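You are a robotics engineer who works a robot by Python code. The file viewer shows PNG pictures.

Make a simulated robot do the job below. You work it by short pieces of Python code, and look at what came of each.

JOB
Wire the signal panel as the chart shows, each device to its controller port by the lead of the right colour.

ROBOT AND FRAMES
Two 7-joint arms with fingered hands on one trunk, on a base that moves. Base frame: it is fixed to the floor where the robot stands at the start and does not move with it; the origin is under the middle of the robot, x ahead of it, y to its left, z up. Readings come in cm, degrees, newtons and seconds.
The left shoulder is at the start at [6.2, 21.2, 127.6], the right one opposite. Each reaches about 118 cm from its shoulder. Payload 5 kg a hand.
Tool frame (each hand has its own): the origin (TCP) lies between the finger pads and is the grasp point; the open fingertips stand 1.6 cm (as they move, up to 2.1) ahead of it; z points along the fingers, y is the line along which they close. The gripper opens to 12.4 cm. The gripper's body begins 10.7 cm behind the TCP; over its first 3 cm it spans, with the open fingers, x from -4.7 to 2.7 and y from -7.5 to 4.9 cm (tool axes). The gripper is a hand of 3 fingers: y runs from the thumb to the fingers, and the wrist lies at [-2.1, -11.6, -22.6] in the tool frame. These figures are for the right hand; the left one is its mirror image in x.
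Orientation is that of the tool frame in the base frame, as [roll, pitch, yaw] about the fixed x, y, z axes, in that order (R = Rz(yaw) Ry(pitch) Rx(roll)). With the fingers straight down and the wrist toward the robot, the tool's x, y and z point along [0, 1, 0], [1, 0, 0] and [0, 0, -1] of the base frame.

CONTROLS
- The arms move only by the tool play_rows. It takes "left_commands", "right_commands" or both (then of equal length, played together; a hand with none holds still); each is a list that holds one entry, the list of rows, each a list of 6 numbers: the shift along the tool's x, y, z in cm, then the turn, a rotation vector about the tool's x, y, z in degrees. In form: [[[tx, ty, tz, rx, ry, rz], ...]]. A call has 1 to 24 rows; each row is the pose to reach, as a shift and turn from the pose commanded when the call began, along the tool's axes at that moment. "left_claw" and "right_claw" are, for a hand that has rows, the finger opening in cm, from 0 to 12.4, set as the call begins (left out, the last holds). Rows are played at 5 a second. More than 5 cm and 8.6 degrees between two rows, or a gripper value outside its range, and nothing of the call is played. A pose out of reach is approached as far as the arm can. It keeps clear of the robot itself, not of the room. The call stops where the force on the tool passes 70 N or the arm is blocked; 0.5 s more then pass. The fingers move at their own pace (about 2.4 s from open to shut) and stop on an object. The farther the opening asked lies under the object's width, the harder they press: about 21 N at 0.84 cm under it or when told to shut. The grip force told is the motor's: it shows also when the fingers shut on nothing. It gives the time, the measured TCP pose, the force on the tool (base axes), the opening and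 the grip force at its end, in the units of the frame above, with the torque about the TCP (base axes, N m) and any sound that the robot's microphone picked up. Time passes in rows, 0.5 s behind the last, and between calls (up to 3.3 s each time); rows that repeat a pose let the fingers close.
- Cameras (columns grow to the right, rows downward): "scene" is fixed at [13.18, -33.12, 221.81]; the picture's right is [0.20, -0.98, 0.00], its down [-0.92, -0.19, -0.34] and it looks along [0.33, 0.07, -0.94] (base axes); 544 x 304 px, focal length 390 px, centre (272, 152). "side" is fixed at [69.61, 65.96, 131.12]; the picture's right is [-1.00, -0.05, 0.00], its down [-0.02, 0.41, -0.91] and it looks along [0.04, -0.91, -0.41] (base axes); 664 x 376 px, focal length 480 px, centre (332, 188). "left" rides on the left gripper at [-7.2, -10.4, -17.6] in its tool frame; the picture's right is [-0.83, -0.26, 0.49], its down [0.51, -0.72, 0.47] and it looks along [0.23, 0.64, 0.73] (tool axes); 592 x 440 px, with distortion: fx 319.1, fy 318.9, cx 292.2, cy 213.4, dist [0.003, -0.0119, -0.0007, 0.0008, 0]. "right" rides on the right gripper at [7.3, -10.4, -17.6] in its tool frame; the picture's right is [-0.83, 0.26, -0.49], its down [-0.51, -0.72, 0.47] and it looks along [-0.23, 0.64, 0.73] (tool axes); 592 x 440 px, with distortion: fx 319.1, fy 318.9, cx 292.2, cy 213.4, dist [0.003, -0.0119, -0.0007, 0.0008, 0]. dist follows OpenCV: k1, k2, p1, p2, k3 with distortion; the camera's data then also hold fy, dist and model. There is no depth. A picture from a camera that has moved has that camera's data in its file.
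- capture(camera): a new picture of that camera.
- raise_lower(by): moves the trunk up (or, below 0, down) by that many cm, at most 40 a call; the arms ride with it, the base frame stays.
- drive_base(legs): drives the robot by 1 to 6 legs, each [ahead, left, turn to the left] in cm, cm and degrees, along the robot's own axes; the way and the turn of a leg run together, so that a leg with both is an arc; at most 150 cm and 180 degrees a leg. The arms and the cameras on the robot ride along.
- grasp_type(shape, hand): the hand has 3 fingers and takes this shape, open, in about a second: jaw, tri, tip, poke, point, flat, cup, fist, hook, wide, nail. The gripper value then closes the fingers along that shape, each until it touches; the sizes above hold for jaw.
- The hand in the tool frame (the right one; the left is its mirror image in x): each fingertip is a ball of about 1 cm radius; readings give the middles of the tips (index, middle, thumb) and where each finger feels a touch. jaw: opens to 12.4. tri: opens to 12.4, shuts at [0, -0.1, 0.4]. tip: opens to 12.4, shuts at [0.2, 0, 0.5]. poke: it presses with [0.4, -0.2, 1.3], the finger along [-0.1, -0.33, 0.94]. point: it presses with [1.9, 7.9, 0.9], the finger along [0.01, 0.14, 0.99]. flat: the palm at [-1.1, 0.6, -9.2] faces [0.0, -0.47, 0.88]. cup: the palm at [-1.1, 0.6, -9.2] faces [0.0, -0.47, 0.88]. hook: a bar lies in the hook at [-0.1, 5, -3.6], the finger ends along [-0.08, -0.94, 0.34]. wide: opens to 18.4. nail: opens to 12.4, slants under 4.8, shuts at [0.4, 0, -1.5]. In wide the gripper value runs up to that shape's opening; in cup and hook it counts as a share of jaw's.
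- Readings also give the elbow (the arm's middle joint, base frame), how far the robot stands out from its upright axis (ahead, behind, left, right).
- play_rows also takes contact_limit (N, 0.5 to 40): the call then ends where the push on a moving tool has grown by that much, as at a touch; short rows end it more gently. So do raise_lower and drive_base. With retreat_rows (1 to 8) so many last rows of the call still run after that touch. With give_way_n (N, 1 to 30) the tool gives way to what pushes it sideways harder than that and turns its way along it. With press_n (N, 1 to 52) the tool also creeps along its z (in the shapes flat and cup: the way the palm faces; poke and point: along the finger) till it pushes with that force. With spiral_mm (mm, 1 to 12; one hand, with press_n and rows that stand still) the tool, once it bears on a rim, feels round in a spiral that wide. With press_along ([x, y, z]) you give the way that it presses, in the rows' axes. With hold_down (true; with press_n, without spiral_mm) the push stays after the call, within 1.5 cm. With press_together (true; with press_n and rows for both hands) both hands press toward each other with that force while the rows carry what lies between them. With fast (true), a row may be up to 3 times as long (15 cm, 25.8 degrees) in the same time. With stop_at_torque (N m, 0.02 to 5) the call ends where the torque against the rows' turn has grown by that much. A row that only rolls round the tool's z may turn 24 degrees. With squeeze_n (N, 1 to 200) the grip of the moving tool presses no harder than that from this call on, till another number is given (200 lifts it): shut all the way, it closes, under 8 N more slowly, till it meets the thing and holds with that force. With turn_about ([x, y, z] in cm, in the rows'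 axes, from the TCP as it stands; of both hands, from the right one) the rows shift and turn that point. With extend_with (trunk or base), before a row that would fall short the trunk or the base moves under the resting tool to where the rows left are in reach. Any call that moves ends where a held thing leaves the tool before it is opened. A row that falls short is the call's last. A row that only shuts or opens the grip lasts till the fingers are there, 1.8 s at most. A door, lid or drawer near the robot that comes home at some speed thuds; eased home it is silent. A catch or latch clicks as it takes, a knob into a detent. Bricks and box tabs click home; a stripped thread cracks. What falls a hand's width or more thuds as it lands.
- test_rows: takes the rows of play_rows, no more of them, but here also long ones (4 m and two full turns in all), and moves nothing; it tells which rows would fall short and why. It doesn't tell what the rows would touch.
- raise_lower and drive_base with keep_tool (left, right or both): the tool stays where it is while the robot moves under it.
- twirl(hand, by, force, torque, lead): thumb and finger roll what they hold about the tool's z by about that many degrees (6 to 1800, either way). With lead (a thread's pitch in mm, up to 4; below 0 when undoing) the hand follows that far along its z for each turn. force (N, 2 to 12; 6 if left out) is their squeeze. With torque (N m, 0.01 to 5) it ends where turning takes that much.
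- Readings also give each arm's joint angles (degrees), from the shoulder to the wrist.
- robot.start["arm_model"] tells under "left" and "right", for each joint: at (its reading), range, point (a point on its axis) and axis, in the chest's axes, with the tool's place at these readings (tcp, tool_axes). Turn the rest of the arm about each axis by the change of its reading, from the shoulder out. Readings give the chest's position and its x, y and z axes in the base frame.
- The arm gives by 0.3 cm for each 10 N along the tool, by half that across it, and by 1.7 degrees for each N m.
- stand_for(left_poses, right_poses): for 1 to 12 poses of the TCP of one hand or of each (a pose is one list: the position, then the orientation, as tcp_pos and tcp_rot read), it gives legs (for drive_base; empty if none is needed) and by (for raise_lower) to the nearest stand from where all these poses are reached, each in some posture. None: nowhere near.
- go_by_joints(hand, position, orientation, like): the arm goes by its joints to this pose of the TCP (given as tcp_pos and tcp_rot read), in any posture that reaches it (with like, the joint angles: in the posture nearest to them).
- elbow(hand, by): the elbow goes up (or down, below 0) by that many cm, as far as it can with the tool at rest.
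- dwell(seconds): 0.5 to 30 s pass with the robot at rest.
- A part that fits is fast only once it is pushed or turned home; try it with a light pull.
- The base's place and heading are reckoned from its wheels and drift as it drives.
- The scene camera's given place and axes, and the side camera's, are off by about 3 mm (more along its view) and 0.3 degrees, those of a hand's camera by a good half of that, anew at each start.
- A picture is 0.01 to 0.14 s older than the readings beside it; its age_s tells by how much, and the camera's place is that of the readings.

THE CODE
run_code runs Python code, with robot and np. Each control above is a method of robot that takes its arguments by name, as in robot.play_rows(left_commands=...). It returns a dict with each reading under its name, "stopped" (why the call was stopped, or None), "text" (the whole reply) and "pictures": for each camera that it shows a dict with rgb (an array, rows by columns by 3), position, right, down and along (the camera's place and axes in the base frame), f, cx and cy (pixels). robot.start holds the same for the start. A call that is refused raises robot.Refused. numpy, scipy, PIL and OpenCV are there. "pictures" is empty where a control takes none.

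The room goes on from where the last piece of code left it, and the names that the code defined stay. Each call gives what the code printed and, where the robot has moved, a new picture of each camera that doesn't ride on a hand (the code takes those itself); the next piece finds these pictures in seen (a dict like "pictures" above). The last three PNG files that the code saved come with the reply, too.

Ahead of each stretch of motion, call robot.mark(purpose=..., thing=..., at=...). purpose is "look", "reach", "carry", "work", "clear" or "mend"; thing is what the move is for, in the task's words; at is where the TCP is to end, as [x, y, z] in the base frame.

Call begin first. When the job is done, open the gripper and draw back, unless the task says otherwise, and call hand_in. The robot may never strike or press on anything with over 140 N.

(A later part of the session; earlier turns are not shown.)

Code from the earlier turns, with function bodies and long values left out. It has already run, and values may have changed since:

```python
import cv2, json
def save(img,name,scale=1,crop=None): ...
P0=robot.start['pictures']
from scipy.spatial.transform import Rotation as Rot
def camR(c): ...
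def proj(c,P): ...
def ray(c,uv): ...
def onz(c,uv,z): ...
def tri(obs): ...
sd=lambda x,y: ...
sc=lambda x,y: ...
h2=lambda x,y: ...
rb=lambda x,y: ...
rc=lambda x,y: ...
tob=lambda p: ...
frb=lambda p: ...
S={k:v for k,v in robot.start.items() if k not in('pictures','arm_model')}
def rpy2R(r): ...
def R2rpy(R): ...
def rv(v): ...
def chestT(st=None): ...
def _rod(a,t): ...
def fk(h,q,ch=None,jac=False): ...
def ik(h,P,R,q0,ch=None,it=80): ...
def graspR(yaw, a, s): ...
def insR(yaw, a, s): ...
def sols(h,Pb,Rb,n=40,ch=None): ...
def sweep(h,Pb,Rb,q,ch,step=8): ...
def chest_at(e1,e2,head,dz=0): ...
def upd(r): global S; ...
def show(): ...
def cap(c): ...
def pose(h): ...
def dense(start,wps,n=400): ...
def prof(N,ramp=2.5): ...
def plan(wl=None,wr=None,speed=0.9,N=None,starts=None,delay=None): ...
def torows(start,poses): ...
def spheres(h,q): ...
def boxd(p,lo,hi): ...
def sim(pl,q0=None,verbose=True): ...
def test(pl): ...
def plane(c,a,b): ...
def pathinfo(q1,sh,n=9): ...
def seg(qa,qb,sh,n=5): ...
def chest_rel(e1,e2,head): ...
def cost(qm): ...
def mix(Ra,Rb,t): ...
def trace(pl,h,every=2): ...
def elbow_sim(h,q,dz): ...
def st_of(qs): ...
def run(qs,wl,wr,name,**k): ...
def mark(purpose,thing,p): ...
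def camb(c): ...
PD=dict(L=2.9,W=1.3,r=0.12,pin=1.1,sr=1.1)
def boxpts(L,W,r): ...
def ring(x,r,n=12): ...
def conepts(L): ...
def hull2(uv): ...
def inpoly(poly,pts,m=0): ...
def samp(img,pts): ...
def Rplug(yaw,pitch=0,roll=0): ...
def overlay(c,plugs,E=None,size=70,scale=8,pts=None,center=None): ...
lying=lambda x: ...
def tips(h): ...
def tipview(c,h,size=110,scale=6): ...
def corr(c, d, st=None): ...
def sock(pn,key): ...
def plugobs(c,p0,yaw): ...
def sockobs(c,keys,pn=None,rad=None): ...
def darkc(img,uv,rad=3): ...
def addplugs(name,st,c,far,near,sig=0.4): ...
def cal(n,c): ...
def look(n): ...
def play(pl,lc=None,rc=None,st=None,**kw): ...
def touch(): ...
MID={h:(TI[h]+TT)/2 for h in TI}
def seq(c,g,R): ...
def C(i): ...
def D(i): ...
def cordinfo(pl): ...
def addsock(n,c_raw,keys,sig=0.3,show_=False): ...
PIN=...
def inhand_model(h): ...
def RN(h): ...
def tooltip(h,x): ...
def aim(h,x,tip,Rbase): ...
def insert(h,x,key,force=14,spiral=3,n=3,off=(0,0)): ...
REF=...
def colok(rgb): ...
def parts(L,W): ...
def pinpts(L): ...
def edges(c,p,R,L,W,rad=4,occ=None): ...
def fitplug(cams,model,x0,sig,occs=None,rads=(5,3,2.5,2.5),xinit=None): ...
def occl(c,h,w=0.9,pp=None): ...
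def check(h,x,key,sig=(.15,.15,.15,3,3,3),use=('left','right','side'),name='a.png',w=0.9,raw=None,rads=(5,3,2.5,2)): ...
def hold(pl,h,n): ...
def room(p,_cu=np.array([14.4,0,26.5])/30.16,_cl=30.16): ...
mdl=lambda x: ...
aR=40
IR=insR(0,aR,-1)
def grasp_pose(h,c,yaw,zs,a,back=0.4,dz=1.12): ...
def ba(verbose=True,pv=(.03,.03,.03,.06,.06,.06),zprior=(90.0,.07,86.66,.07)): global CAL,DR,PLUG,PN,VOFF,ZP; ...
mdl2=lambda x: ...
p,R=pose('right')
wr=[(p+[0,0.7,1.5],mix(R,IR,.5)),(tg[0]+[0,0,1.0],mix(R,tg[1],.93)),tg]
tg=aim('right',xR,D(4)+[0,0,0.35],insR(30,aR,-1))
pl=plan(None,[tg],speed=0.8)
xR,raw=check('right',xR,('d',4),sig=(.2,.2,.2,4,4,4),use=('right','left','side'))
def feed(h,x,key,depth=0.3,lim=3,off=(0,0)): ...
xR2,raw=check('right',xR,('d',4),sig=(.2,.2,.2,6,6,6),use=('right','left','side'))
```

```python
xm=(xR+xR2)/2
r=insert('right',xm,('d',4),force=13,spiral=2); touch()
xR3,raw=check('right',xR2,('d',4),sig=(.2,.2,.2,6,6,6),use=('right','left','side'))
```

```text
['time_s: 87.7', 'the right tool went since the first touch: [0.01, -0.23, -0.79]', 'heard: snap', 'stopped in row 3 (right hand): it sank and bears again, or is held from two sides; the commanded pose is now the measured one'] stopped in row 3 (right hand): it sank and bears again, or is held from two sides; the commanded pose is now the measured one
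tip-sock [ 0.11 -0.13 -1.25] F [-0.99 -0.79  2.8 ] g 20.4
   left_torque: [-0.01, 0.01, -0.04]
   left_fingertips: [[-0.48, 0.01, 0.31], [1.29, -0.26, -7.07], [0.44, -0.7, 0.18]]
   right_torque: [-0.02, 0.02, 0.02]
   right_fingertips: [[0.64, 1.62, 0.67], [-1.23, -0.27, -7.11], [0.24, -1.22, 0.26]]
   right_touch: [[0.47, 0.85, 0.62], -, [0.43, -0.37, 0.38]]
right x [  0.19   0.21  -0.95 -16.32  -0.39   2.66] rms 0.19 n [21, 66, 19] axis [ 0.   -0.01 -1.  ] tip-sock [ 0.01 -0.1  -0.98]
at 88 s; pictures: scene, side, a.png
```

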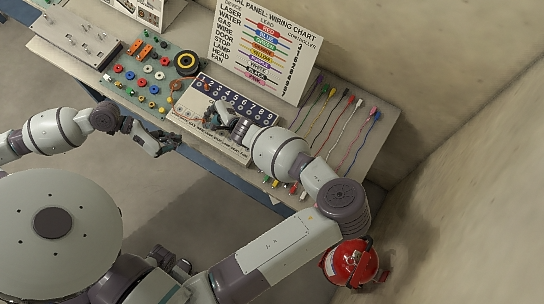

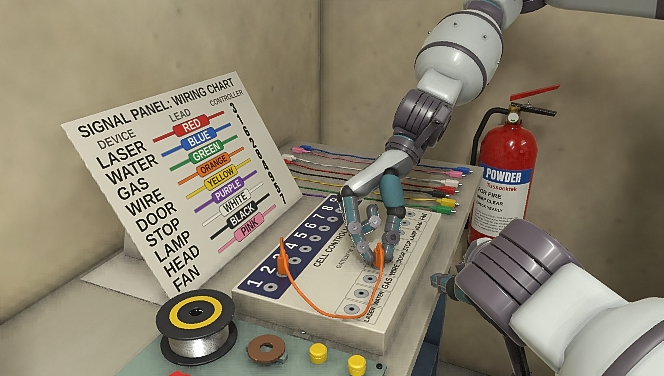

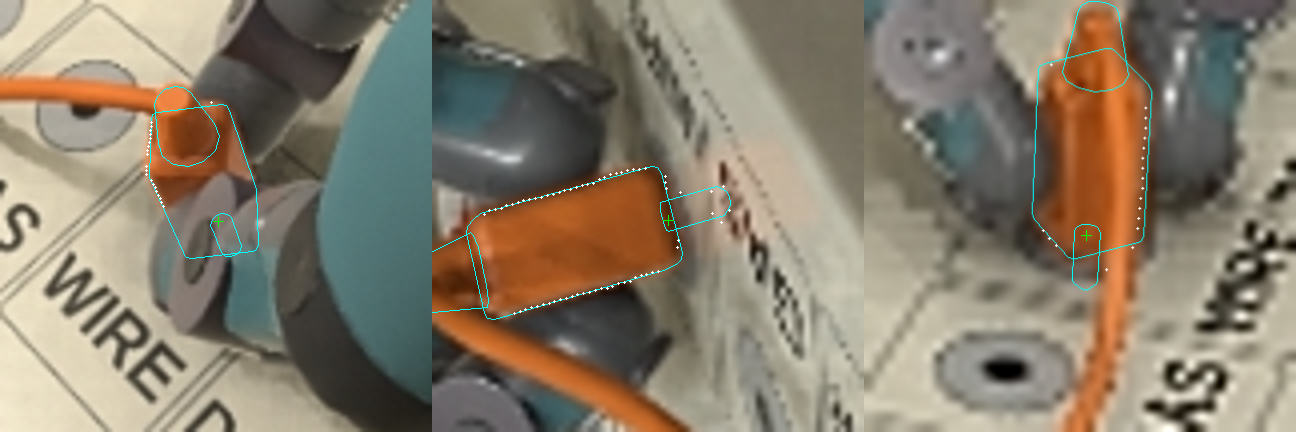

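```python
aL=42; PIN['left']=np.array([-np.sin(np.radians(aL)),0,np.cos(np.radians(aL))]); GL=graspR(180,aL,-1); IL=insR(-90,aL,-1); GR=graspR(0,aR,-1)
ZB=85.97
pr_,Rr=pose('right'); pl_,Rl=pose('left')
gR,_=grasp_pose('right',[98.9,-28.25],0,ZB,aR,back=0.6); gL,_=grasp_pose('left',[55.6,-28.25],180,ZB,aL,back=0.6)
wr=[(pr_-Rr[:,2]*4,Rr),([72,12,104],mix(Rr,GR,.3)),([89,-8,103],mix(Rr,GR,.75)),([96.5,-22,96],GR),(gR+[-0.5,0,4],GR)]
wl=[([53,26,102],mix(Rl,GL,.12)),([57,8,107],mix(Rl,GL,.45)),([57,-14,101],mix(Rl,GL,.85)),(gL+[0,0,4],GL)]
pl=plan(wl,wr,speed=0.9,delay={'right':2,'left':4}); sim(pl); trace(pl,'left',3); trace(pl,'right',4); test(pl)
```

```text
rows 23 {('right', 'wall'): (5.8, 'upper', 19)}
  left [ 81. -11. -59.  52.  99. -83. -19.] elbow [ 48.  18. 104.]
  right [ 110.   44. -111.   58.  -13.   33.   34.] elbow [ 40. -42. 123.]
    0 [50. 29. 92.] [   3.   61.    2.  136.   99.  -45. -116.] [  7.  75. 105.] 
    3 [50. 29. 92.] [   3.   61.    2.  136.   99.  -45. -116.] [  7.  75. 105.] 
    6 [ 52.  27. 101.] [ 26.  67.  -8. 137.  98. -52. -91.] [ 16.  76. 108.] 
    9 [ 56.  17. 106.] [ 64.  48. -32. 129.  92. -75. -53.] [ 35.  65. 104.] 
    12 [ 57.   5. 107.] [ 78.  30. -44. 115.  91. -85. -31.] [ 46.  52. 104.] 
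    15 [ 57.  -6. 104.] [ 81.  16. -51.  98.  95. -87. -18.] [ 50.  41. 104.] 
    18 [ 57. -18.  99.] [ 81.   2. -56.  76.  97. -86. -13.] [ 50.  29. 103.] 
    21 [ 57. -28.  92.] [ 80. -10. -58.  54.  98. -84. -18.] [ 48.  19. 103.] 
    22 [ 57. -28.  91.] [ 81. -11. -58.  52.  98. -84. -19.] [ 47.  18. 104.] 
    0 [61. 24. 92.] [ 120.   27. -122.  109.   62.  -11.   82.] [ 48. -31. 130.] 
    4 [64. 20. 98.] [ 142.   18. -145.  109.   74.    9.   84.] [ 47. -25. 147.] 
    8 [ 72.  12. 104.] [ 150.   21. -147.  104.   28.    9.  105.] [ 43. -27. 152.] 
    12 [ 83.   0. 104.] [ 146.   28. -146.   94.    6.   12.   91.] [ 42. -33. 148.] 
    16 [ 92. -12. 102.] [ 134.   39. -134.   82.   -8.   17.   64.] [ 41. -40. 139.] 
    20 [ 97. -25.  94.] [ 114.   44. -115.   63.  -12.   30.   36.] [ 40. -42. 126.] 
    22 [ 97. -28.  91.] [ 110.   44. -113.   58.  -11.   33.   33.] [ 40. -42. 124.] 
every row is in reach
at 88 s; pictures: scene, side
```

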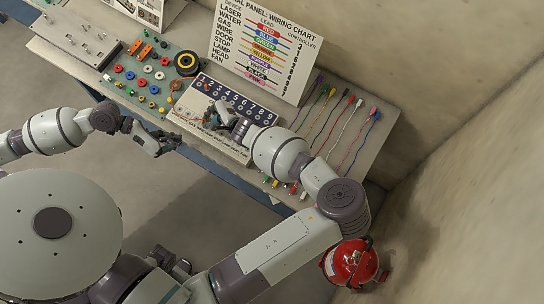

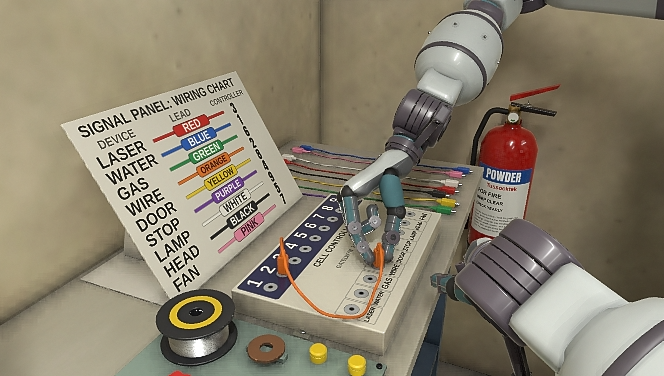

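```python
mark('reach','blue lead, both plugs',gL)
r=play(pl,lc=2.0,rc=2.0); show()
raw={n:cap(n) for n in('left','right','side','scene')}
COL='blue'; PD.update(L=2.8,W=1.3)
def locate(h,p0,yaw,extra=(),w=2.0,rawp=None):
    rawp=rawp or raw; cs=[cal(n,rawp[n]) for n in (h,)+tuple(extra)]
    for c in cs: c['pin']=False
    P0_=np.array([p0[0],p0[1],ZB+0.65])
    x,rms,E=fitplug(cs,lying,list(P0_)+[yaw],[.6,.6,.03,8],{0:occl(cs[0],h,w,P0_)}); print(h,COL,x,round(rms,2),[len(e[0]) for e in E])
    return x,overlay(cs[0],[lying(x)[:2]],E[0],108,5)
xl,i1=locate('left',[55.6,-28.25],180); xr,i2=locate('right',[98.9,-28.25],0)
COL='pink'; locate('left',[56.8,-24.8],180); locate('right',[100.05,-25.25],0); COL='blue'
save(np.hstack([i1,i2]),'a.png'); save(raw['side']['rgb'],'b.png',4,(230,150,490,350)); save(raw['scene']['rgb'],'c.png',8,(150,50,290,170))
```

```text
left tcp [ 56.79 -28.29  91.24] q [ 87.  -8. -72.  51. 113. -77. -21.] elbow [ 50.  20. 108.] wrist [ 75. -17. 105.] F [-0.36  0.4   1.1 ] w 1.86 g 0.1
right tcp [ 97.15 -28.35  91.09] q [ 110.   44. -112.   58.  -11.   33.   32.] elbow [ 40. -42. 123.] wrist [ 81. -40. 107.] F [-0.14 -0.48  0.5 ] w 2.03 g 0.1
left blue [ 55.6  -28.25  86.62 180.  ] 9 [0]
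right blue [ 98.99 -27.6   86.62  -2.27] 0.17 [49]
left pink [ 56.61 -24.74  86.62 180.84] 0.18 [48]
right pink [100.16 -25.24  86.63  -1.2 ] 0.21 [44]
at 94 s; pictures: scene, side, a.png, b.png, c.png
```

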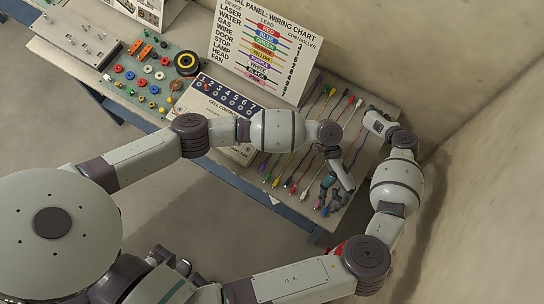

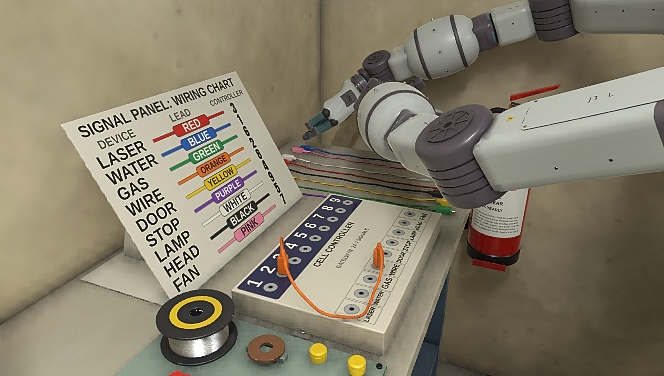

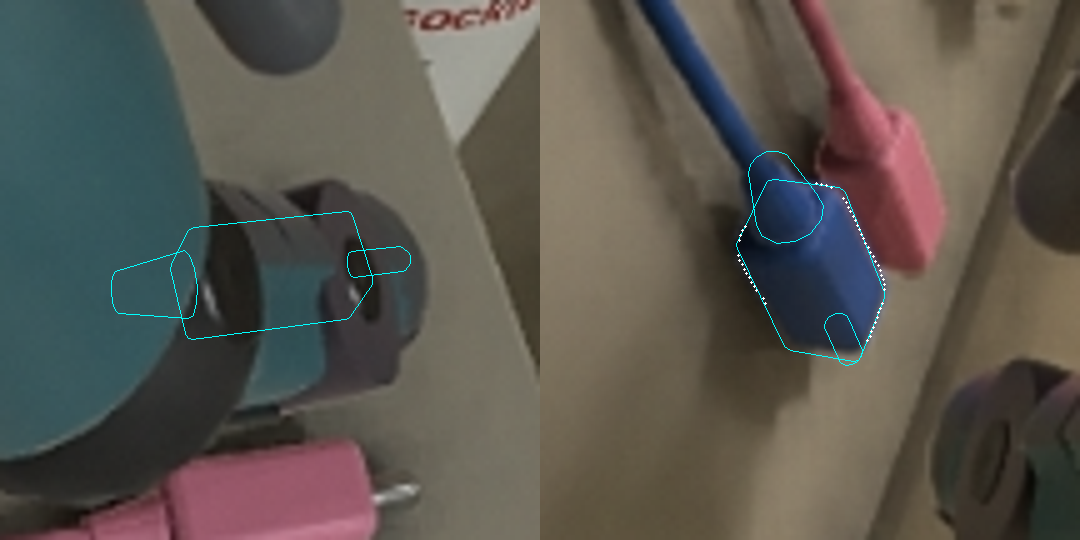

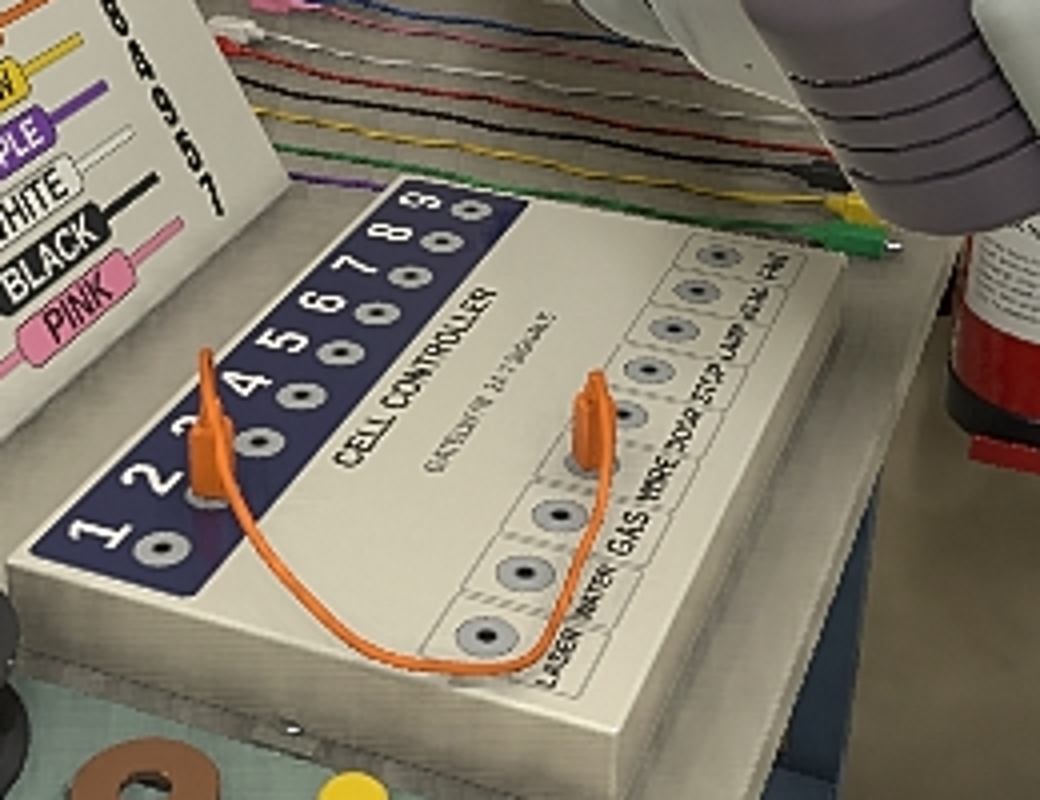

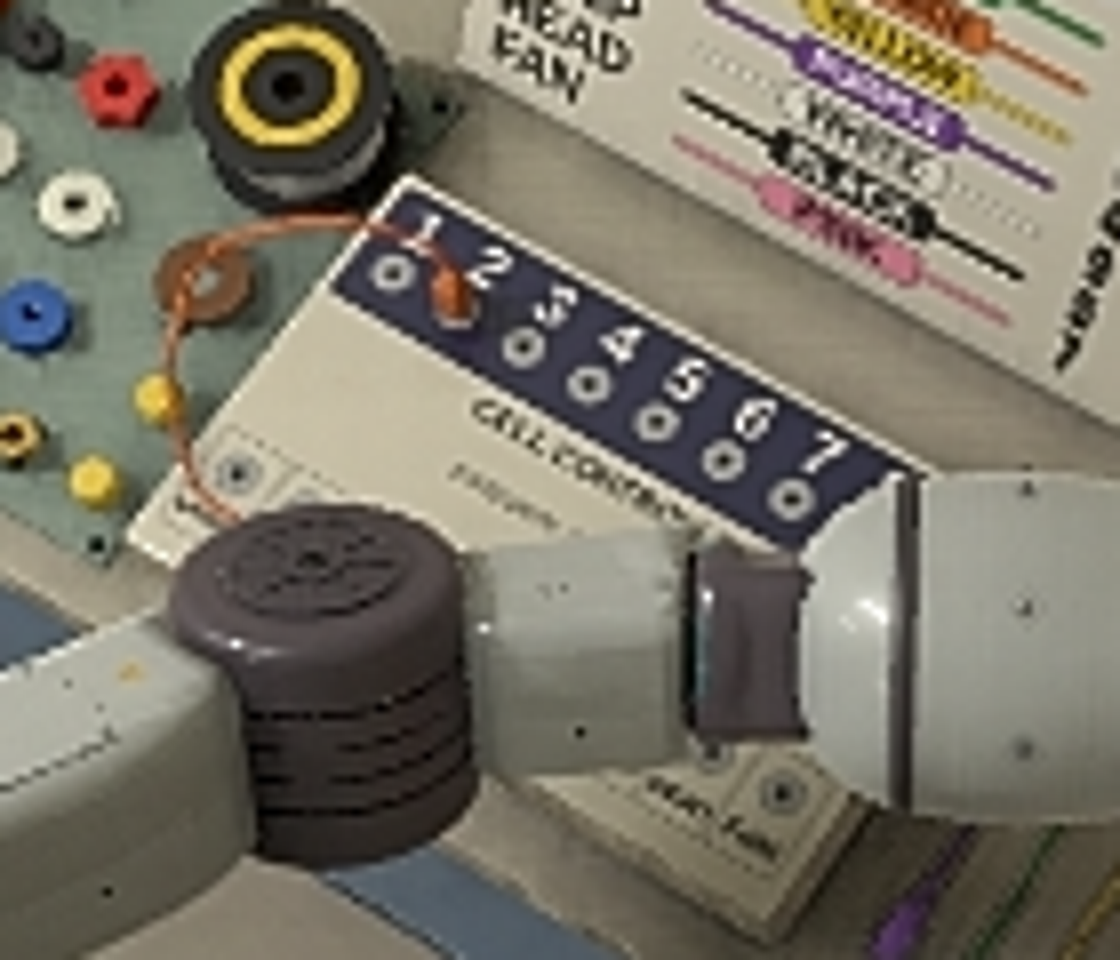

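```python
def scenefit(col,p0,yaw,c=None):
    global COL
    old=COL; COL=col; c=dict(c or cal('scene',raw['scene'])); c['pin']=False
    x,rms,E=fitplug([c],lying,[p0[0],p0[1],ZB+.65,yaw],[.7,.7,.001,3],rads=(2.5,2,2)); COL=old; return x,len(E[0][0])
print(scenefit('blue',[55.5,-28.2],180),scenefit('blue',[55.5,-28.2],180,cal('scene',P0['scene'])),scenefit('pink',[56.7,-24.8],180))
def ballpose(h,b,R): return (np.asarray(b,float)-R@MID[h],R)
cx,cy=55.4,-28.2; yb=-26.47-1.98
wl=[ballpose('left',[cx+.3,yb,ZB+2.6],GL),ballpose('left',[cx+.3,yb,ZB+1.6],GL)]
rows=plan(wl,None,N=4)['left']
for dy,dz,dx in((-.3,1.5,.3),(-.75,1.5,.3),(-1.2,1.5,.3),(-1.4,1.45,.35),(-1.25,1.2,.55),(-1.2,1.03,.6),(-1.2,1.03,.6)): rows.append(ballpose('left',[cx+dx,yb+dy,ZB+dz],GL))
pl={'left':rows}; sim(pl)
mark('reach','blue lead, near plug',rows[-1][0])
r=play(pl); show(); touch(); cmdL=rows[-1]; print('ball',pose('left')[0]+pose('left')[1]@MID['left'])
raw['left']=cap('left'); xl,i1=locate('left',[55.4,-29.5],180); save(i1,'a.png')
```

```text
(array([ 55.5 , -28.12,  86.62, 180.44]), 11) (array([ 55.5 , -28.13,  86.62, 180.6 ]), 10) (array([ 56.7 , -24.63,  86.62, 180.02]), 12)
rows 11 {('left', 'bench'): (4.7, 'hand', 10)}
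  left [ 85. -12. -73.  45. 112. -76. -26.] elbow [ 49.  17. 107.]
left tcp [ 56.37 -29.88  87.54] q [ 90. -11. -84.  45. 125. -72. -28.] elbow [ 50.  18. 109.] wrist [ 74. -18. 101.] F [1.99 0.09 4.4 ] w 1.99 g 0.1
right tcp [ 97.11 -28.32  91.13] q [ 110.   44. -112.   58.  -11.   33.   32.] elbow [ 40. -42. 123.] wrist [ 81. -40. 107.] F [-0.06 -0.13  0.7 ] w 2.03 g 0.1
   left_torque: [0.09, -0.01, 0.0]
   left_fingertips: [[-0.21, 2.0, 0.47], [1.35, -0.37, -5.72], [-0.25, -1.99, 0.29]]
   left_touch: [-, -, [0.52, -2.26, 1.57]]
   right_torque: [-0.02, 0.0, 0.03]
   right_fingertips: [[0.17, 2.08, 0.5], [-1.32, -0.52, -5.71], [0.0, -2.14, 0.34]]
ball [ 55.95 -29.75  87.26]
left blue [ 55.61 -29.72  86.62 183.99] 0.28 [53]
at 97 s; pictures: scene, side, a.png
```

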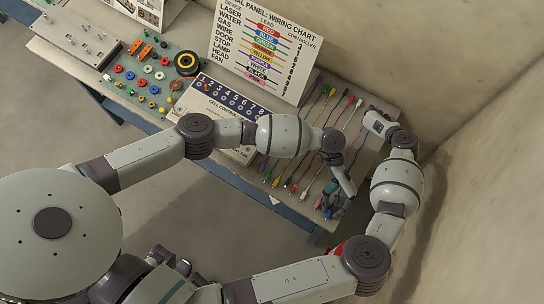

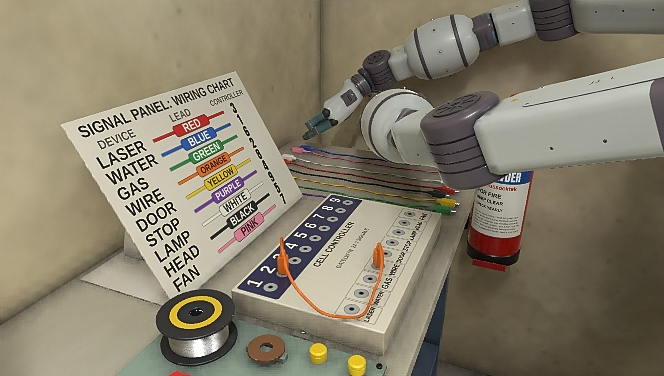

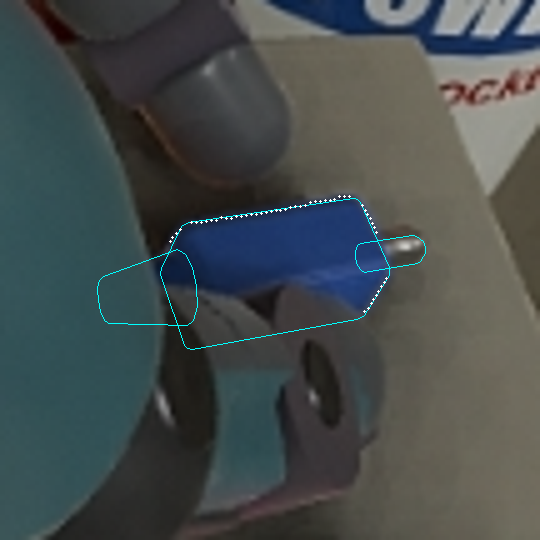

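```python
r=play({'left':[cmdL]*4},lc=0,st={'left':cmdL}); show(); touch()
p,R=pose('left'); pr_,Rr=pose('right')
pl=plan([(p+[-0.3,0,1.5],R),(p+[-6.5,0,5],R)],[(pr_+[-5,0,0],GR)],N=8,delay={'right':2}); sim(pl)
mark('carry','blue lead, drawn clear of the pink one',p+[-6.5,0,5])
r=play(pl); show(); touch()
raw={n:cap(n) for n in('left','right')}
xL,_=check('left',np.array([0.7,-0.15,-0.85,0,0,0]),('d',2),sig=(.3,.08,.3,4,5,4),use=('left',),raw=raw,name='b.png')
save(raw['right']['rgb'],'c.png',2)
```

```text
left tcp [ 56.31 -29.86  87.49] q [ 90. -11. -84.  45. 125. -72. -28.] elbow [ 50.  18. 109.] wrist [ 74. -18. 101.] F [ 0.35 -0.08  2.5 ] w 0.98 g 20.7
right tcp [ 97.23 -28.42  91.17] q [ 110.   44. -112.   58.  -11.   33.   32.] elbow [ 40. -42. 123.] wrist [ 81. -40. 107.] F [-0.38  1.03 -0.6 ] w 2.03 g 0.0
   left_torque: [0.08, 0.02, -0.01]
   left_fingertips: [[-0.47, 1.25, 0.52], [1.3, -0.43, -6.85], [-0.21, -1.6, 0.32]]
   left_touch: [[-0.45, 0.57, 0.56], -, [-0.16, -1.01, 0.59]]
   right_torque: [0.0, 0.0, 0.0]
   right_fingertips: [[0.17, 2.08, 0.5], [-1.32, -0.52, -5.71], [0.0, -2.14, 0.34]]
rows 8 {('left', 'bench'): (5.4, 'hand', 0), ('left', 'ext'): (5.9, 'hand', 7), ('right', 'wall'): (2.4, 'upper', 7), ('right', 'ext'): (5.2, 'fore', 7)}
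  left [ 92.  -4. -85.  65. 123. -64. -16.] elbow [ 52.  23. 110.]
  right [ 112.   51. -114.   70.  -12.   28.   33.] elbow [ 36. -46. 125.]
left tcp [ 49.81 -29.9   92.21] q [ 91.  -4. -84.  65. 122. -64. -15.] elbow [ 52.  23. 110.] wrist [ 68. -18. 106.] F [ 0.26 -0.12  0.  ] w 0.85 g 9.2
right tcp [ 92.39 -28.26  91.45] q [ 112.   50. -114.   70.  -13.   28.   34.] elbow [ 36. -46. 125.] wrist [ 77. -40. 108.] F [ 0.68 -0.39  0.4 ] w 2.03 g 0.0
   left_torque: [0.0, -0.02, 0.01]
   left_fingertips: [[-0.28, 1.32, 0.5], [1.23, -0.17, -7.1], [-0.01, -1.59, 0.34]]
   left_touch: [[-0.3, 0.48, 0.49], -, [-0.14, -0.82, 0.39]]
   right_torque: [0.01, -0.02, 0.0]
   right_fingertips: [[0.17, 2.08, 0.5], [-1.32, -0.52, -5.71], [0.0, -2.14, 0.34]]
left x [ 0.71 -0.15 -0.7  10.93  0.11 -0.51] rms 0.3 n [42] axis [-1.    0.01 -0.  ] tip-sock [-14.03 -62.78   1.52]
at 101 s; pictures: scene, side, b.png, c.png
```

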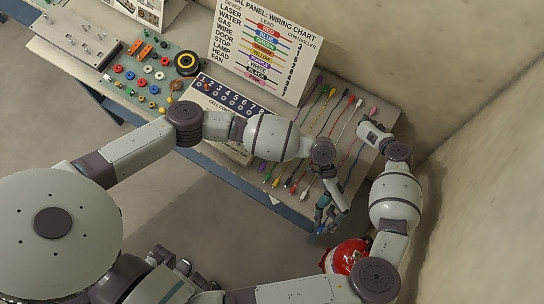

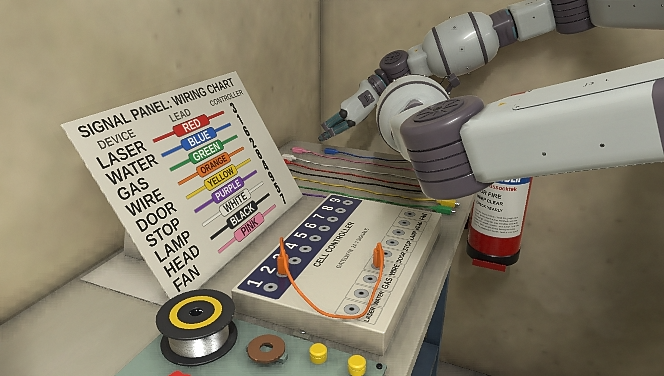

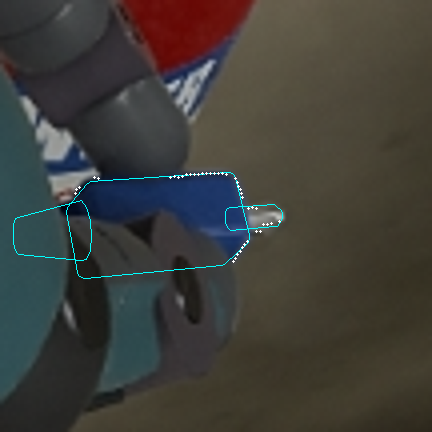

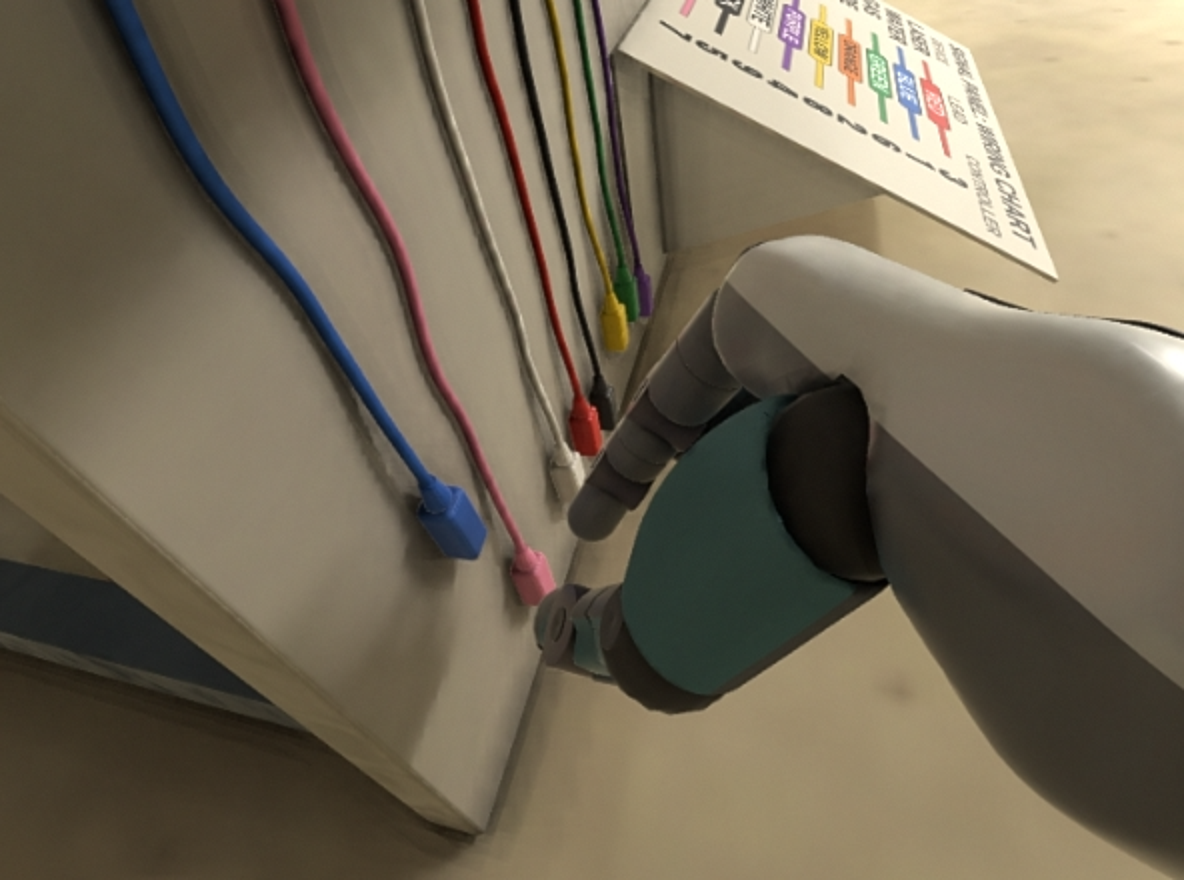

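```python
def seed(h,uv2x,rawp=None): return onz(cal(h,(rawp or raw)[h]),h2(*uv2x),ZB+0.65)
p0=seed('right',(452,523)); print(p0)
xr,i2=locate('right',p0,0); xr,i2=locate('right',xr,xr[3]); save(i2,'a.png')
print('pink cord',seed('right',(490,490)),onz(cal('right',raw['right']),h2(478,460),ZB+.2))
g,Rg=grasp_pose('right',xr,xr[3],ZB,aR,back=0.6,dz=1.07)
pl=plan(None,[(g+[0,0,1.2],Rg),(g,Rg)],N=6); pl['right']+=[pl['right'][-1]]; sim(pl)
```

```text
[ 91.48 -28.22  86.62]
right blue [ 91.66 -28.17  86.62   0.1 ] 0.26 [55]
right blue [ 91.66 -28.17  86.62   0.1 ] 0.26 [55]
pink cord [ 92.94 -25.64  86.62] [ 91.95 -25.02  86.17]
rows 7 {('right', 'bench'): (4.7, 'hand', 5), ('right', 'wall'): (1.7, 'upper', 2), ('right', 'ext'): (2.0, 'fore', 6), 'arms': (5.3, 'hand', 'fore', 5)}
  right [ 107.   51. -112.   71.  -12.   26.   30.] elbow [ 36. -47. 123.]
at 101 s; pictures: a.png
```

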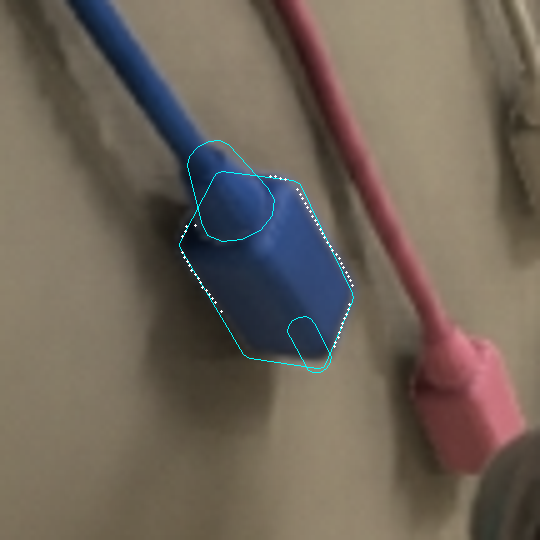

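```python
_colok=colok
def colok(rgb):
    ref=np.array(REF[COL],float); ch=rgb/(rgb.sum(-1,keepdims=True)+1e-6); d=np.linalg.norm(ch-ref/ref.sum(),axis=-1); sat=np.linalg.norm(ref/ref.sum()-1/3)
    if COL=='black': return (rgb.mean(-1)<75)
    if COL=='white': return (rgb.mean(-1)>85)&(d<0.07)
    v=ref/ref.sum()-np.array([.36,.34,.30]); w=ch-np.array([.36,.34,.30]); t=w@v/(v@v)
    return (t>0.33)&(np.linalg.norm(w-np.multiply.outer(t,v),axis=-1)<0.35*np.linalg.norm(v)*np.maximum(t,.6))
c=cal('right',raw['right']); c['pin']=False
x,rms,E=fitplug([c],lying,[91.5,-28.25,86.68,0],[1,1,.3,8]); print(x,rms,len(E[0][0]))
x2,rms,E=fitplug([c],mdl2,[91.5,-28.25,86.68,0,2.8,1.3],[1,1,.001,8,.3,.2]); print(x2,rms,len(E[0][0]))
save(overlay(c,[lying(x)[:2]],E[0],70,8),'a.png')
```

```text
[ 91.78 -28.05  86.52   1.32] 0.3183264801858567 74
[ 91.54 -28.21  86.68   2.98   2.84   1.27] 0.16466739701814084 74
at 101 s; pictures: a.png
```

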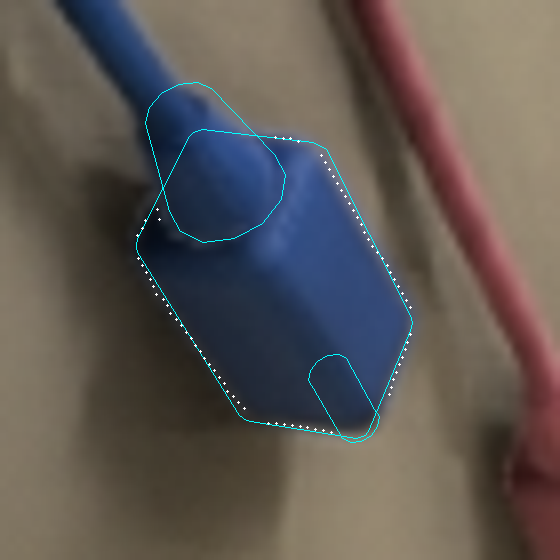

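```python
PD.update(L=2.82,W=1.28); ZB=86.03
g,Rg=grasp_pose('right',x2,2.0,ZB,aR,back=0.6,dz=1.03)
mark('reach','blue lead, far plug',g)
r=upd(robot.elbow(hand='right',by=5)); show()
pl=plan(None,[(g+[0,0,1.2],Rg),(g,Rg)],N=6); pl['right']+=[pl['right'][-1]]; sim(pl)
r=play(pl); show(); touch(); print('ball',pose('right')[0]+pose('right')[1]@MID['right'])
raw['right']=cap('right'); xr,i2=locate('right',x2,2); save(np.hstack([i2,cv2.resize(tipview(cal('right',raw['right']),'right',108,5),(540,540))]),'a.png')
```

```text
left tcp [ 49.73 -29.97  92.35] q [ 92.  -4. -85.  65. 123. -64. -15.] elbow [ 52.  23. 110.] wrist [ 68. -18. 106.] F [0.09 0.03 0.5 ] w 0.87 g 9.1
right tcp [ 92.37 -28.24  91.5 ] q [ 121.   47. -131.   70.   11.   28.   18.] elbow [ 38. -45. 129.] wrist [ 77. -40. 108.] F [-0.74  0.26  0.1 ] w 2.03 g 0.0
rows 7 {('right', 'bench'): (4.7, 'hand', 5), ('right', 'wall'): (3.3, 'upper', 3), ('right', 'ext'): (3.9, 'fore', 6)}
  right [ 117.   48. -128.   70.   11.   29.   14.] elbow [ 38. -45. 127.]
left tcp [ 49.82 -29.88  92.28] q [ 91.  -4. -85.  65. 123. -64. -16.] elbow [ 52.  22. 110.] wrist [ 68. -18. 106.] F [-0.18 -0.38  0.3 ] w 0.87 g 10.2
right tcp [ 90.53 -28.02  87.49] q [ 115.   48. -126.   70.    8.   29.   16.] elbow [ 37. -45. 127.] wrist [ 75. -40. 104.] F [ 0.72 -0.8   1.3 ] w 2.03 g 0.0
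   left_torque: [-0.01, 0.03, -0.02]
   left_fingertips: [[-0.28, 1.32, 0.5], [1.23, -0.17, -7.1], [-0.19, -1.56, 0.38]]
   left_touch: [[-0.31, 0.64, 0.53], -, [-0.19, -0.91, 0.42]]
   right_torque: [0.04, -0.06, -0.02]
   right_fingertips: [[0.17, 2.08, 0.5], [-1.32, -0.52, -5.71], [0.0, -2.14, 0.34]]
   right_touch: [[0.6, 2.22, 1.62], -, -]
ball [ 90.87 -28.14  87.11]
right blue [ 91.51 -28.08  86.68   2.09] 0.28 [28]
at 104 s; pictures: scene, side, a.png
```

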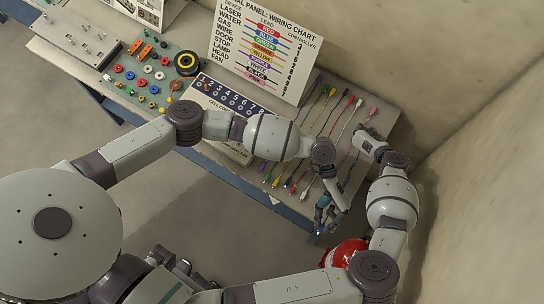

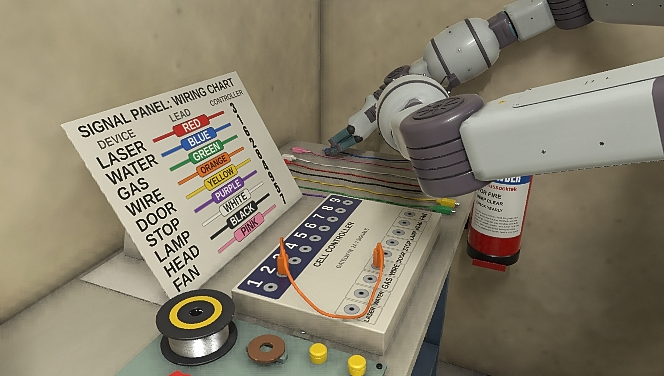

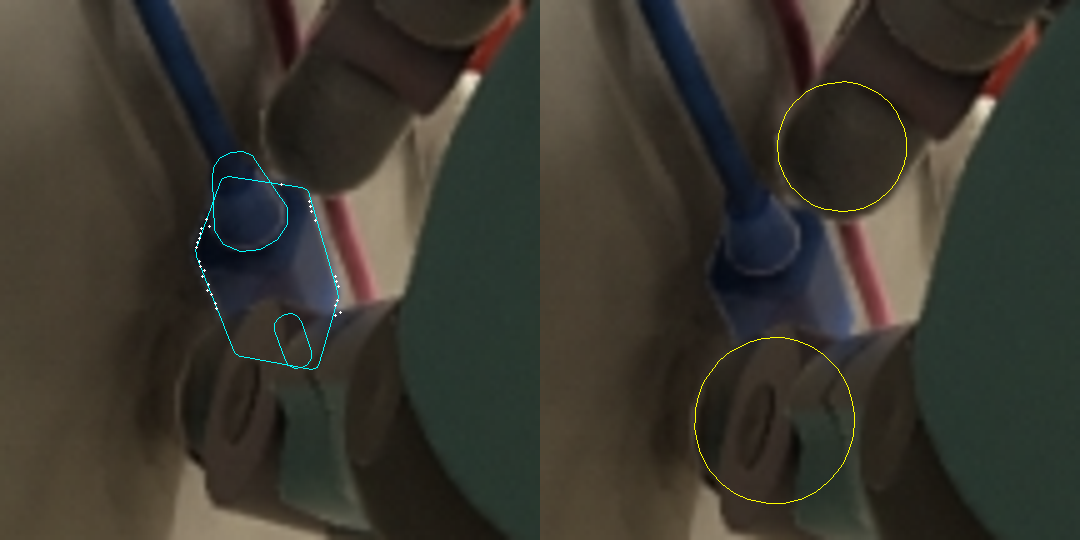

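```python
r=play({'right':[(g,Rg)]*4},rc=0,st={'right':(g,Rg)}); show(); touch()
raw['right']=cap('right')
xR,_=check('right',np.array([1.0,0.0,-0.87,0,0,0]),('c',1),sig=(.25,.1,.1,3,2,3),use=('right',),raw=raw)
def carry(k,Lhold,zr=4.0,Rins=None):
    pl_,Rl=pose('left'); pr_,Rr=pose('right'); Rins=IR if Rins is None else Rins
    tg=aim('right',xR,C(k)+[0,0,zr],Rins); Lh=np.array(Lhold,float)
    f=lambda t:pl_[1]+(Lh[1]-pl_[1])*t; fr=lambda t:pr_[1]+(tg[0][1]-pr_[1])*t
    wl=[([pl_[0]+4,f(.04),97],Rl),([59,f(.2),104],mix(Rl,IL,.15)),([64,f(.55),111],mix(Rl,IL,.55)),([Lh[0],f(.86),Lh[2]+1],mix(Rl,IL,.9)),(Lh,IL)]
    wr=[(pr_+[0.3,0.3,2.5],Rr),([min(pr_[0]+2,94),fr(.15),98],mix(Rr,tg[1],.08)),([88 if fr(.36)<-6 else 85,fr(.36),104],mix(Rr,tg[1],.35)),([77,fr(.75),105],mix(Rr,tg[1],.82)),tg]
    return plan(wl,wr,speed=0.88),tg
pl,tg=carry(1,[65,51,110]); sim(pl); cordinfo(pl); trace(pl,'right',4); trace(pl,'left',4); test(pl); print(min(room(p)['chart'] for p,R in pl['right']))
```

```text
left tcp [ 49.81 -29.87  92.28] q [ 91.  -4. -85.  65. 123. -64. -16.] elbow [ 52.  22. 110.] wrist [ 68. -18. 106.] F [ 0.07 -0.19  0.2 ] w 0.87 g 9.5
right tcp [ 90.46 -28.12  87.47] q [ 115.   49. -126.   70.    8.   29.   16.] elbow [ 37. -45. 127.] wrist [ 75. -40. 104.] F [-0.49  1.63  3.  ] w 0.91 g 20.9
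   left_torque: [0.0, -0.02, 0.02]
   left_fingertips: [[-0.28, 1.32, 0.5], [1.23, -0.17, -7.1], [-0.19, -1.56, 0.38]]
   left_touch: [[-0.26, 0.62, 0.52], -, [-0.17, -0.73, 0.41]]
   right_torque: [0.04, -0.03, -0.02]
   right_fingertips: [[0.34, 1.31, 0.44], [-1.35, -0.35, -6.92], [0.06, -1.35, 0.26]]
   right_touch: [[0.32, 0.84, 0.67], -, [-0.02, -0.8, 0.27]]
right x [ 0.89  0.14 -0.74 -0.32 -0.31  0.17] rms 0.19 n [14] axis [1.   0.04 0.  ] tip-sock [ 20.5  -64.62  -3.24]
rows 23 {('right', 'wall'): (3.1, 'upper', 0), ('right', 'ext'): (4.6, 'fore', 0), 'arms': (3.4, 'hand', 'cam', 7)}
  left [100.  95. -76. 120. 116. -40. -87.] elbow [ 11.  81. 129.]
  right [ 110.   16. -104.  100.   35.  -43.  123.] elbow [ 52. -22. 124.]
  gap,low [(33, 84), (30, 87), (28, 90), (23, 91), (18, 93), (16, 94), (16, 95), (16, 96), (17, 96), (17, 95), (20, 93), (21, 92)]
    0 [ 91. -28.  89.] [ 117.   49. -127.   71.    7.   29.   17.] [ 37. -45. 127.] 
    4 [ 92. -17.  99.] [ 130.   42. -135.   79.   11.   19.   36.] [ 40. -42. 136.] 
    8 [ 86.  -6. 104.] [ 142.   38. -141.   96.   26.    5.   58.] [ 40. -39. 143.] 
    12 [ 81.   5. 105.] [ 139.   35. -133.  103.   40.  -10.   74.] [ 42. -37. 143.] 
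    16 [ 77.  18. 105.] [ 129.   30. -117.  105.   46.  -27.   95.] [ 46. -33. 137.] 
    20 [74. 33. 99.] [ 114.   19. -105.  102.   37.  -41.  119.] [ 51. -24. 127.] 
    22 [73. 36. 97.] [ 111.   16. -104.  100.   35.  -43.  123.] [ 52. -22. 124.] 
    0 [ 51. -29.  93.] [ 92.  -4. -85.  65. 123. -65. -16.] [ 52.  23. 110.] 
    4 [ 58. -19. 102.] [100.   8. -81.  75. 123. -69. -14.] [ 55.  33. 117.] 
    8 [ 61.  -3. 108.] [107.  27. -80.  95. 115. -68. -17.] [ 54.  49. 123.] 
    12 [ 64.  13. 111.] [110.  47. -78. 111. 106. -66. -25.] [ 46.  63. 126.] 
    16 [ 65.  30. 111.] [106.  71. -74. 122.  99. -56. -44.] [ 30.  76. 126.] 
    20 [ 65.  47. 110.] [100.  92. -75. 122. 110. -42. -78.] [ 14.  81. 128.] 
    22 [ 65.  51. 110.] [100.  95. -76. 120. 116. -40. -87.] [ 11.  81. 129.] 
every row is in reach
10.568752125384941
at 106 s; pictures: scene, side, a.png
```

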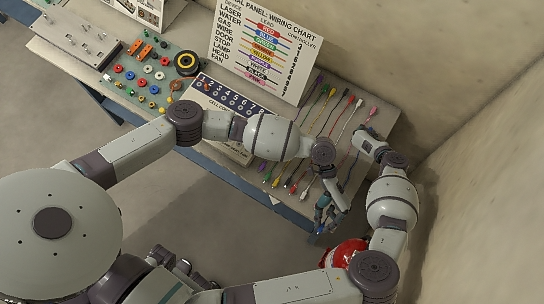

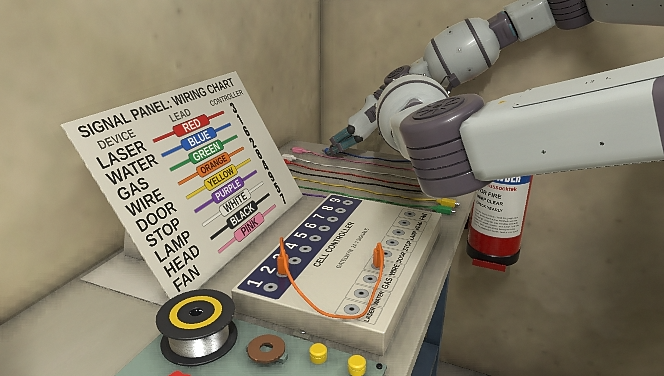

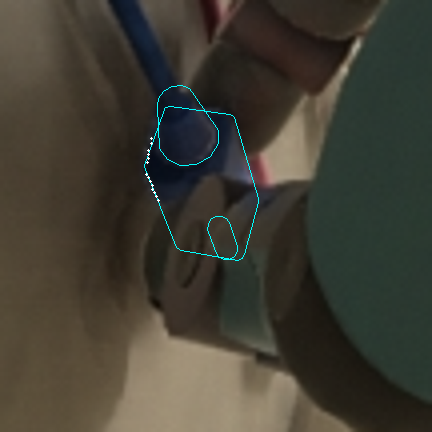

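```python
xR=np.array([0.95,0.05,-0.78,0,0,0.])
def carry(k,Lhold,zr=0.7,Rins=None,dl=2):
    pl_,Rl=pose('left'); pr_,Rr=pose('right'); Rins=IR if Rins is None else Rins
    tg=aim('right',xR,C(k)+[0,-0.05,zr],Rins); Lh=np.array(Lhold,float)
    f=lambda t:pl_[1]+(Lh[1]-pl_[1])*t; fr=lambda t:pr_[1]+(tg[0][1]-pr_[1])*t
    wl=[([pl_[0]+4,f(.04),97],Rl),([60,f(.22),104],mix(Rl,IL,.15)),([64,f(.58),111],mix(Rl,IL,.55)),([Lh[0],f(.9),Lh[2]+1],mix(Rl,IL,.92)),(Lh,IL)]
    wr=[(pr_+[0.3,0.3,2.5],Rr),([min(pr_[0]+2,94),fr(.15),98],mix(Rr,tg[1],.08)),([89 if fr(.36)<-6 else 86,fr(.36),104],mix(Rr,tg[1],.35)),([78,fr(.75),105],mix(Rr,tg[1],.82)),(tg[0]+[0.8,-0.8,7],tg[1]),(tg[0]+[0.3,0,2.5],tg[1]),tg]
    pl=plan(wl,wr,speed=0.92)
    N=len(pl['left']); pl['left']=plan(wl,None,N=N-dl)['left']; pl['left']+=[pl['left'][-1]]*dl
    return pl,tg
def maxstep(pl):
    o=0
    for h in pl:
        pp=[pose(h)]+pl[h]
        for (a,Ra),(b,Rb) in zip(pp,pp[1:]): o=max(o,np.linalg.norm(a-b)/5,np.degrees(Rot.from_matrix(Ra.T@Rb).magnitude())/8.6)
    return round(o,2)
pl,tg=carry(1,[65,51,110],dl=2); sim(pl); cordinfo(pl); print(maxstep(pl)); test(pl)
```

```text
rows 22 {('right', 'wall'): (3.1, 'upper', 0), ('right', 'ext'): (4.7, 'fore', 0), 'arms': (4.4, 'hand', 'cam', 5)}
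  left [ 98.  95. -75. 120. 116. -40. -87.] elbow [ 11.  81. 129.]
  right [ 109.   15. -106.   99.   32.  -42.  125.] elbow [ 52. -22. 122.]
  gap,low [(33, 84), (30, 87), (26, 90), (21, 92), (18, 94), (18, 95), (18, 96), (19, 97), (20, 97), (20, 95), (23, 91)]
0.99
every row is in reach
at 106 s; pictures: scene, side
```

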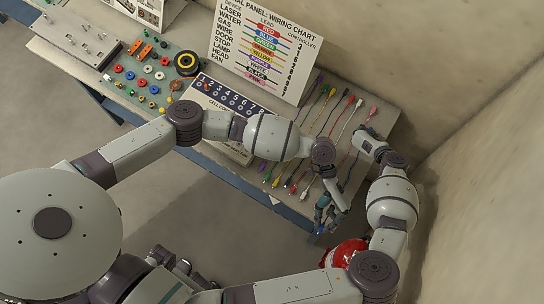

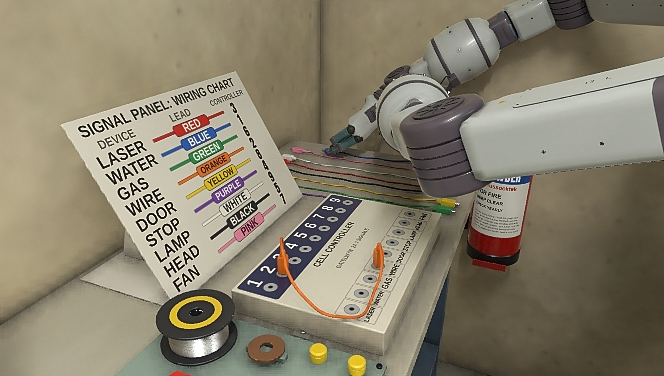

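```python
def soft(pl,n=2):
    for h in pl:
        (a,Ra),(b,Rb)=pl[h][-2],pl[h][-1]
        pl[h]=pl[h][:-1]+[(a+(b-a)*t,mix(Ra,Rb,t)) for t in([.7,1] if n==2 else [1])]
    return pl
pl,tg=carry(1,[65,51,110],zr=1.5,dl=2); pl=soft(pl); print(maxstep(pl),len(pl['left']))
mark('carry','blue lead to port 1',tg[0])
r=play(pl); show(); touch()
xR,raw=check('right',xR,('c',1),sig=(.25,.2,.2,5,4,4),use=('right','left','side'))
save(raw['side']['rgb'],'b.png',4,(170,70,430,330)); save(raw['left']['rgb'],'c.png',2)
```

```text
0.99 23
left tcp [ 64.7   50.89 109.82] q [ 96.  96. -73. 121. 115. -39. -87.] elbow [ 11.  81. 129.] wrist [ 51.  62. 128.] F [ 0.5   0.08 -0.3 ] w 1.18 g 9.3
right tcp [73.23 35.88 94.84] q [ 109.   15. -105.   99.   32.  -42.  124.] elbow [ 52. -21. 123.] wrist [ 62.  20. 111.] F [-0.09 -0.03  0.3 ] w 0.85 g 9.7
   left_torque: [0.0, 0.01, 0.0]
   left_fingertips: [[-0.28, 1.32, 0.5], [1.23, -0.19, -7.24], [-0.17, -1.74, 0.36]]
   left_touch: [[-0.29, 0.58, 0.44], -, [-0.22, -0.84, 0.29]]
   right_torque: [0.0, 0.06, -0.01]
   right_fingertips: [[0.34, 1.31, 0.44], [-1.28, -0.24, -7.05], [-0.01, -1.46, 0.31]]
   right_touch: [[0.2, 0.72, 0.47], -, [0.11, -0.64, 0.32]]
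right x [ 0.91  0.19 -0.98 -0.27 -0.53 -0.14] rms 0.28 n [17, 25, 30] axis [ 0.   -0.01 -1.  ] tip-sock [0.16 0.07 1.54]
at 111 s; pictures: scene, side, a.png, b.png, c.png
```

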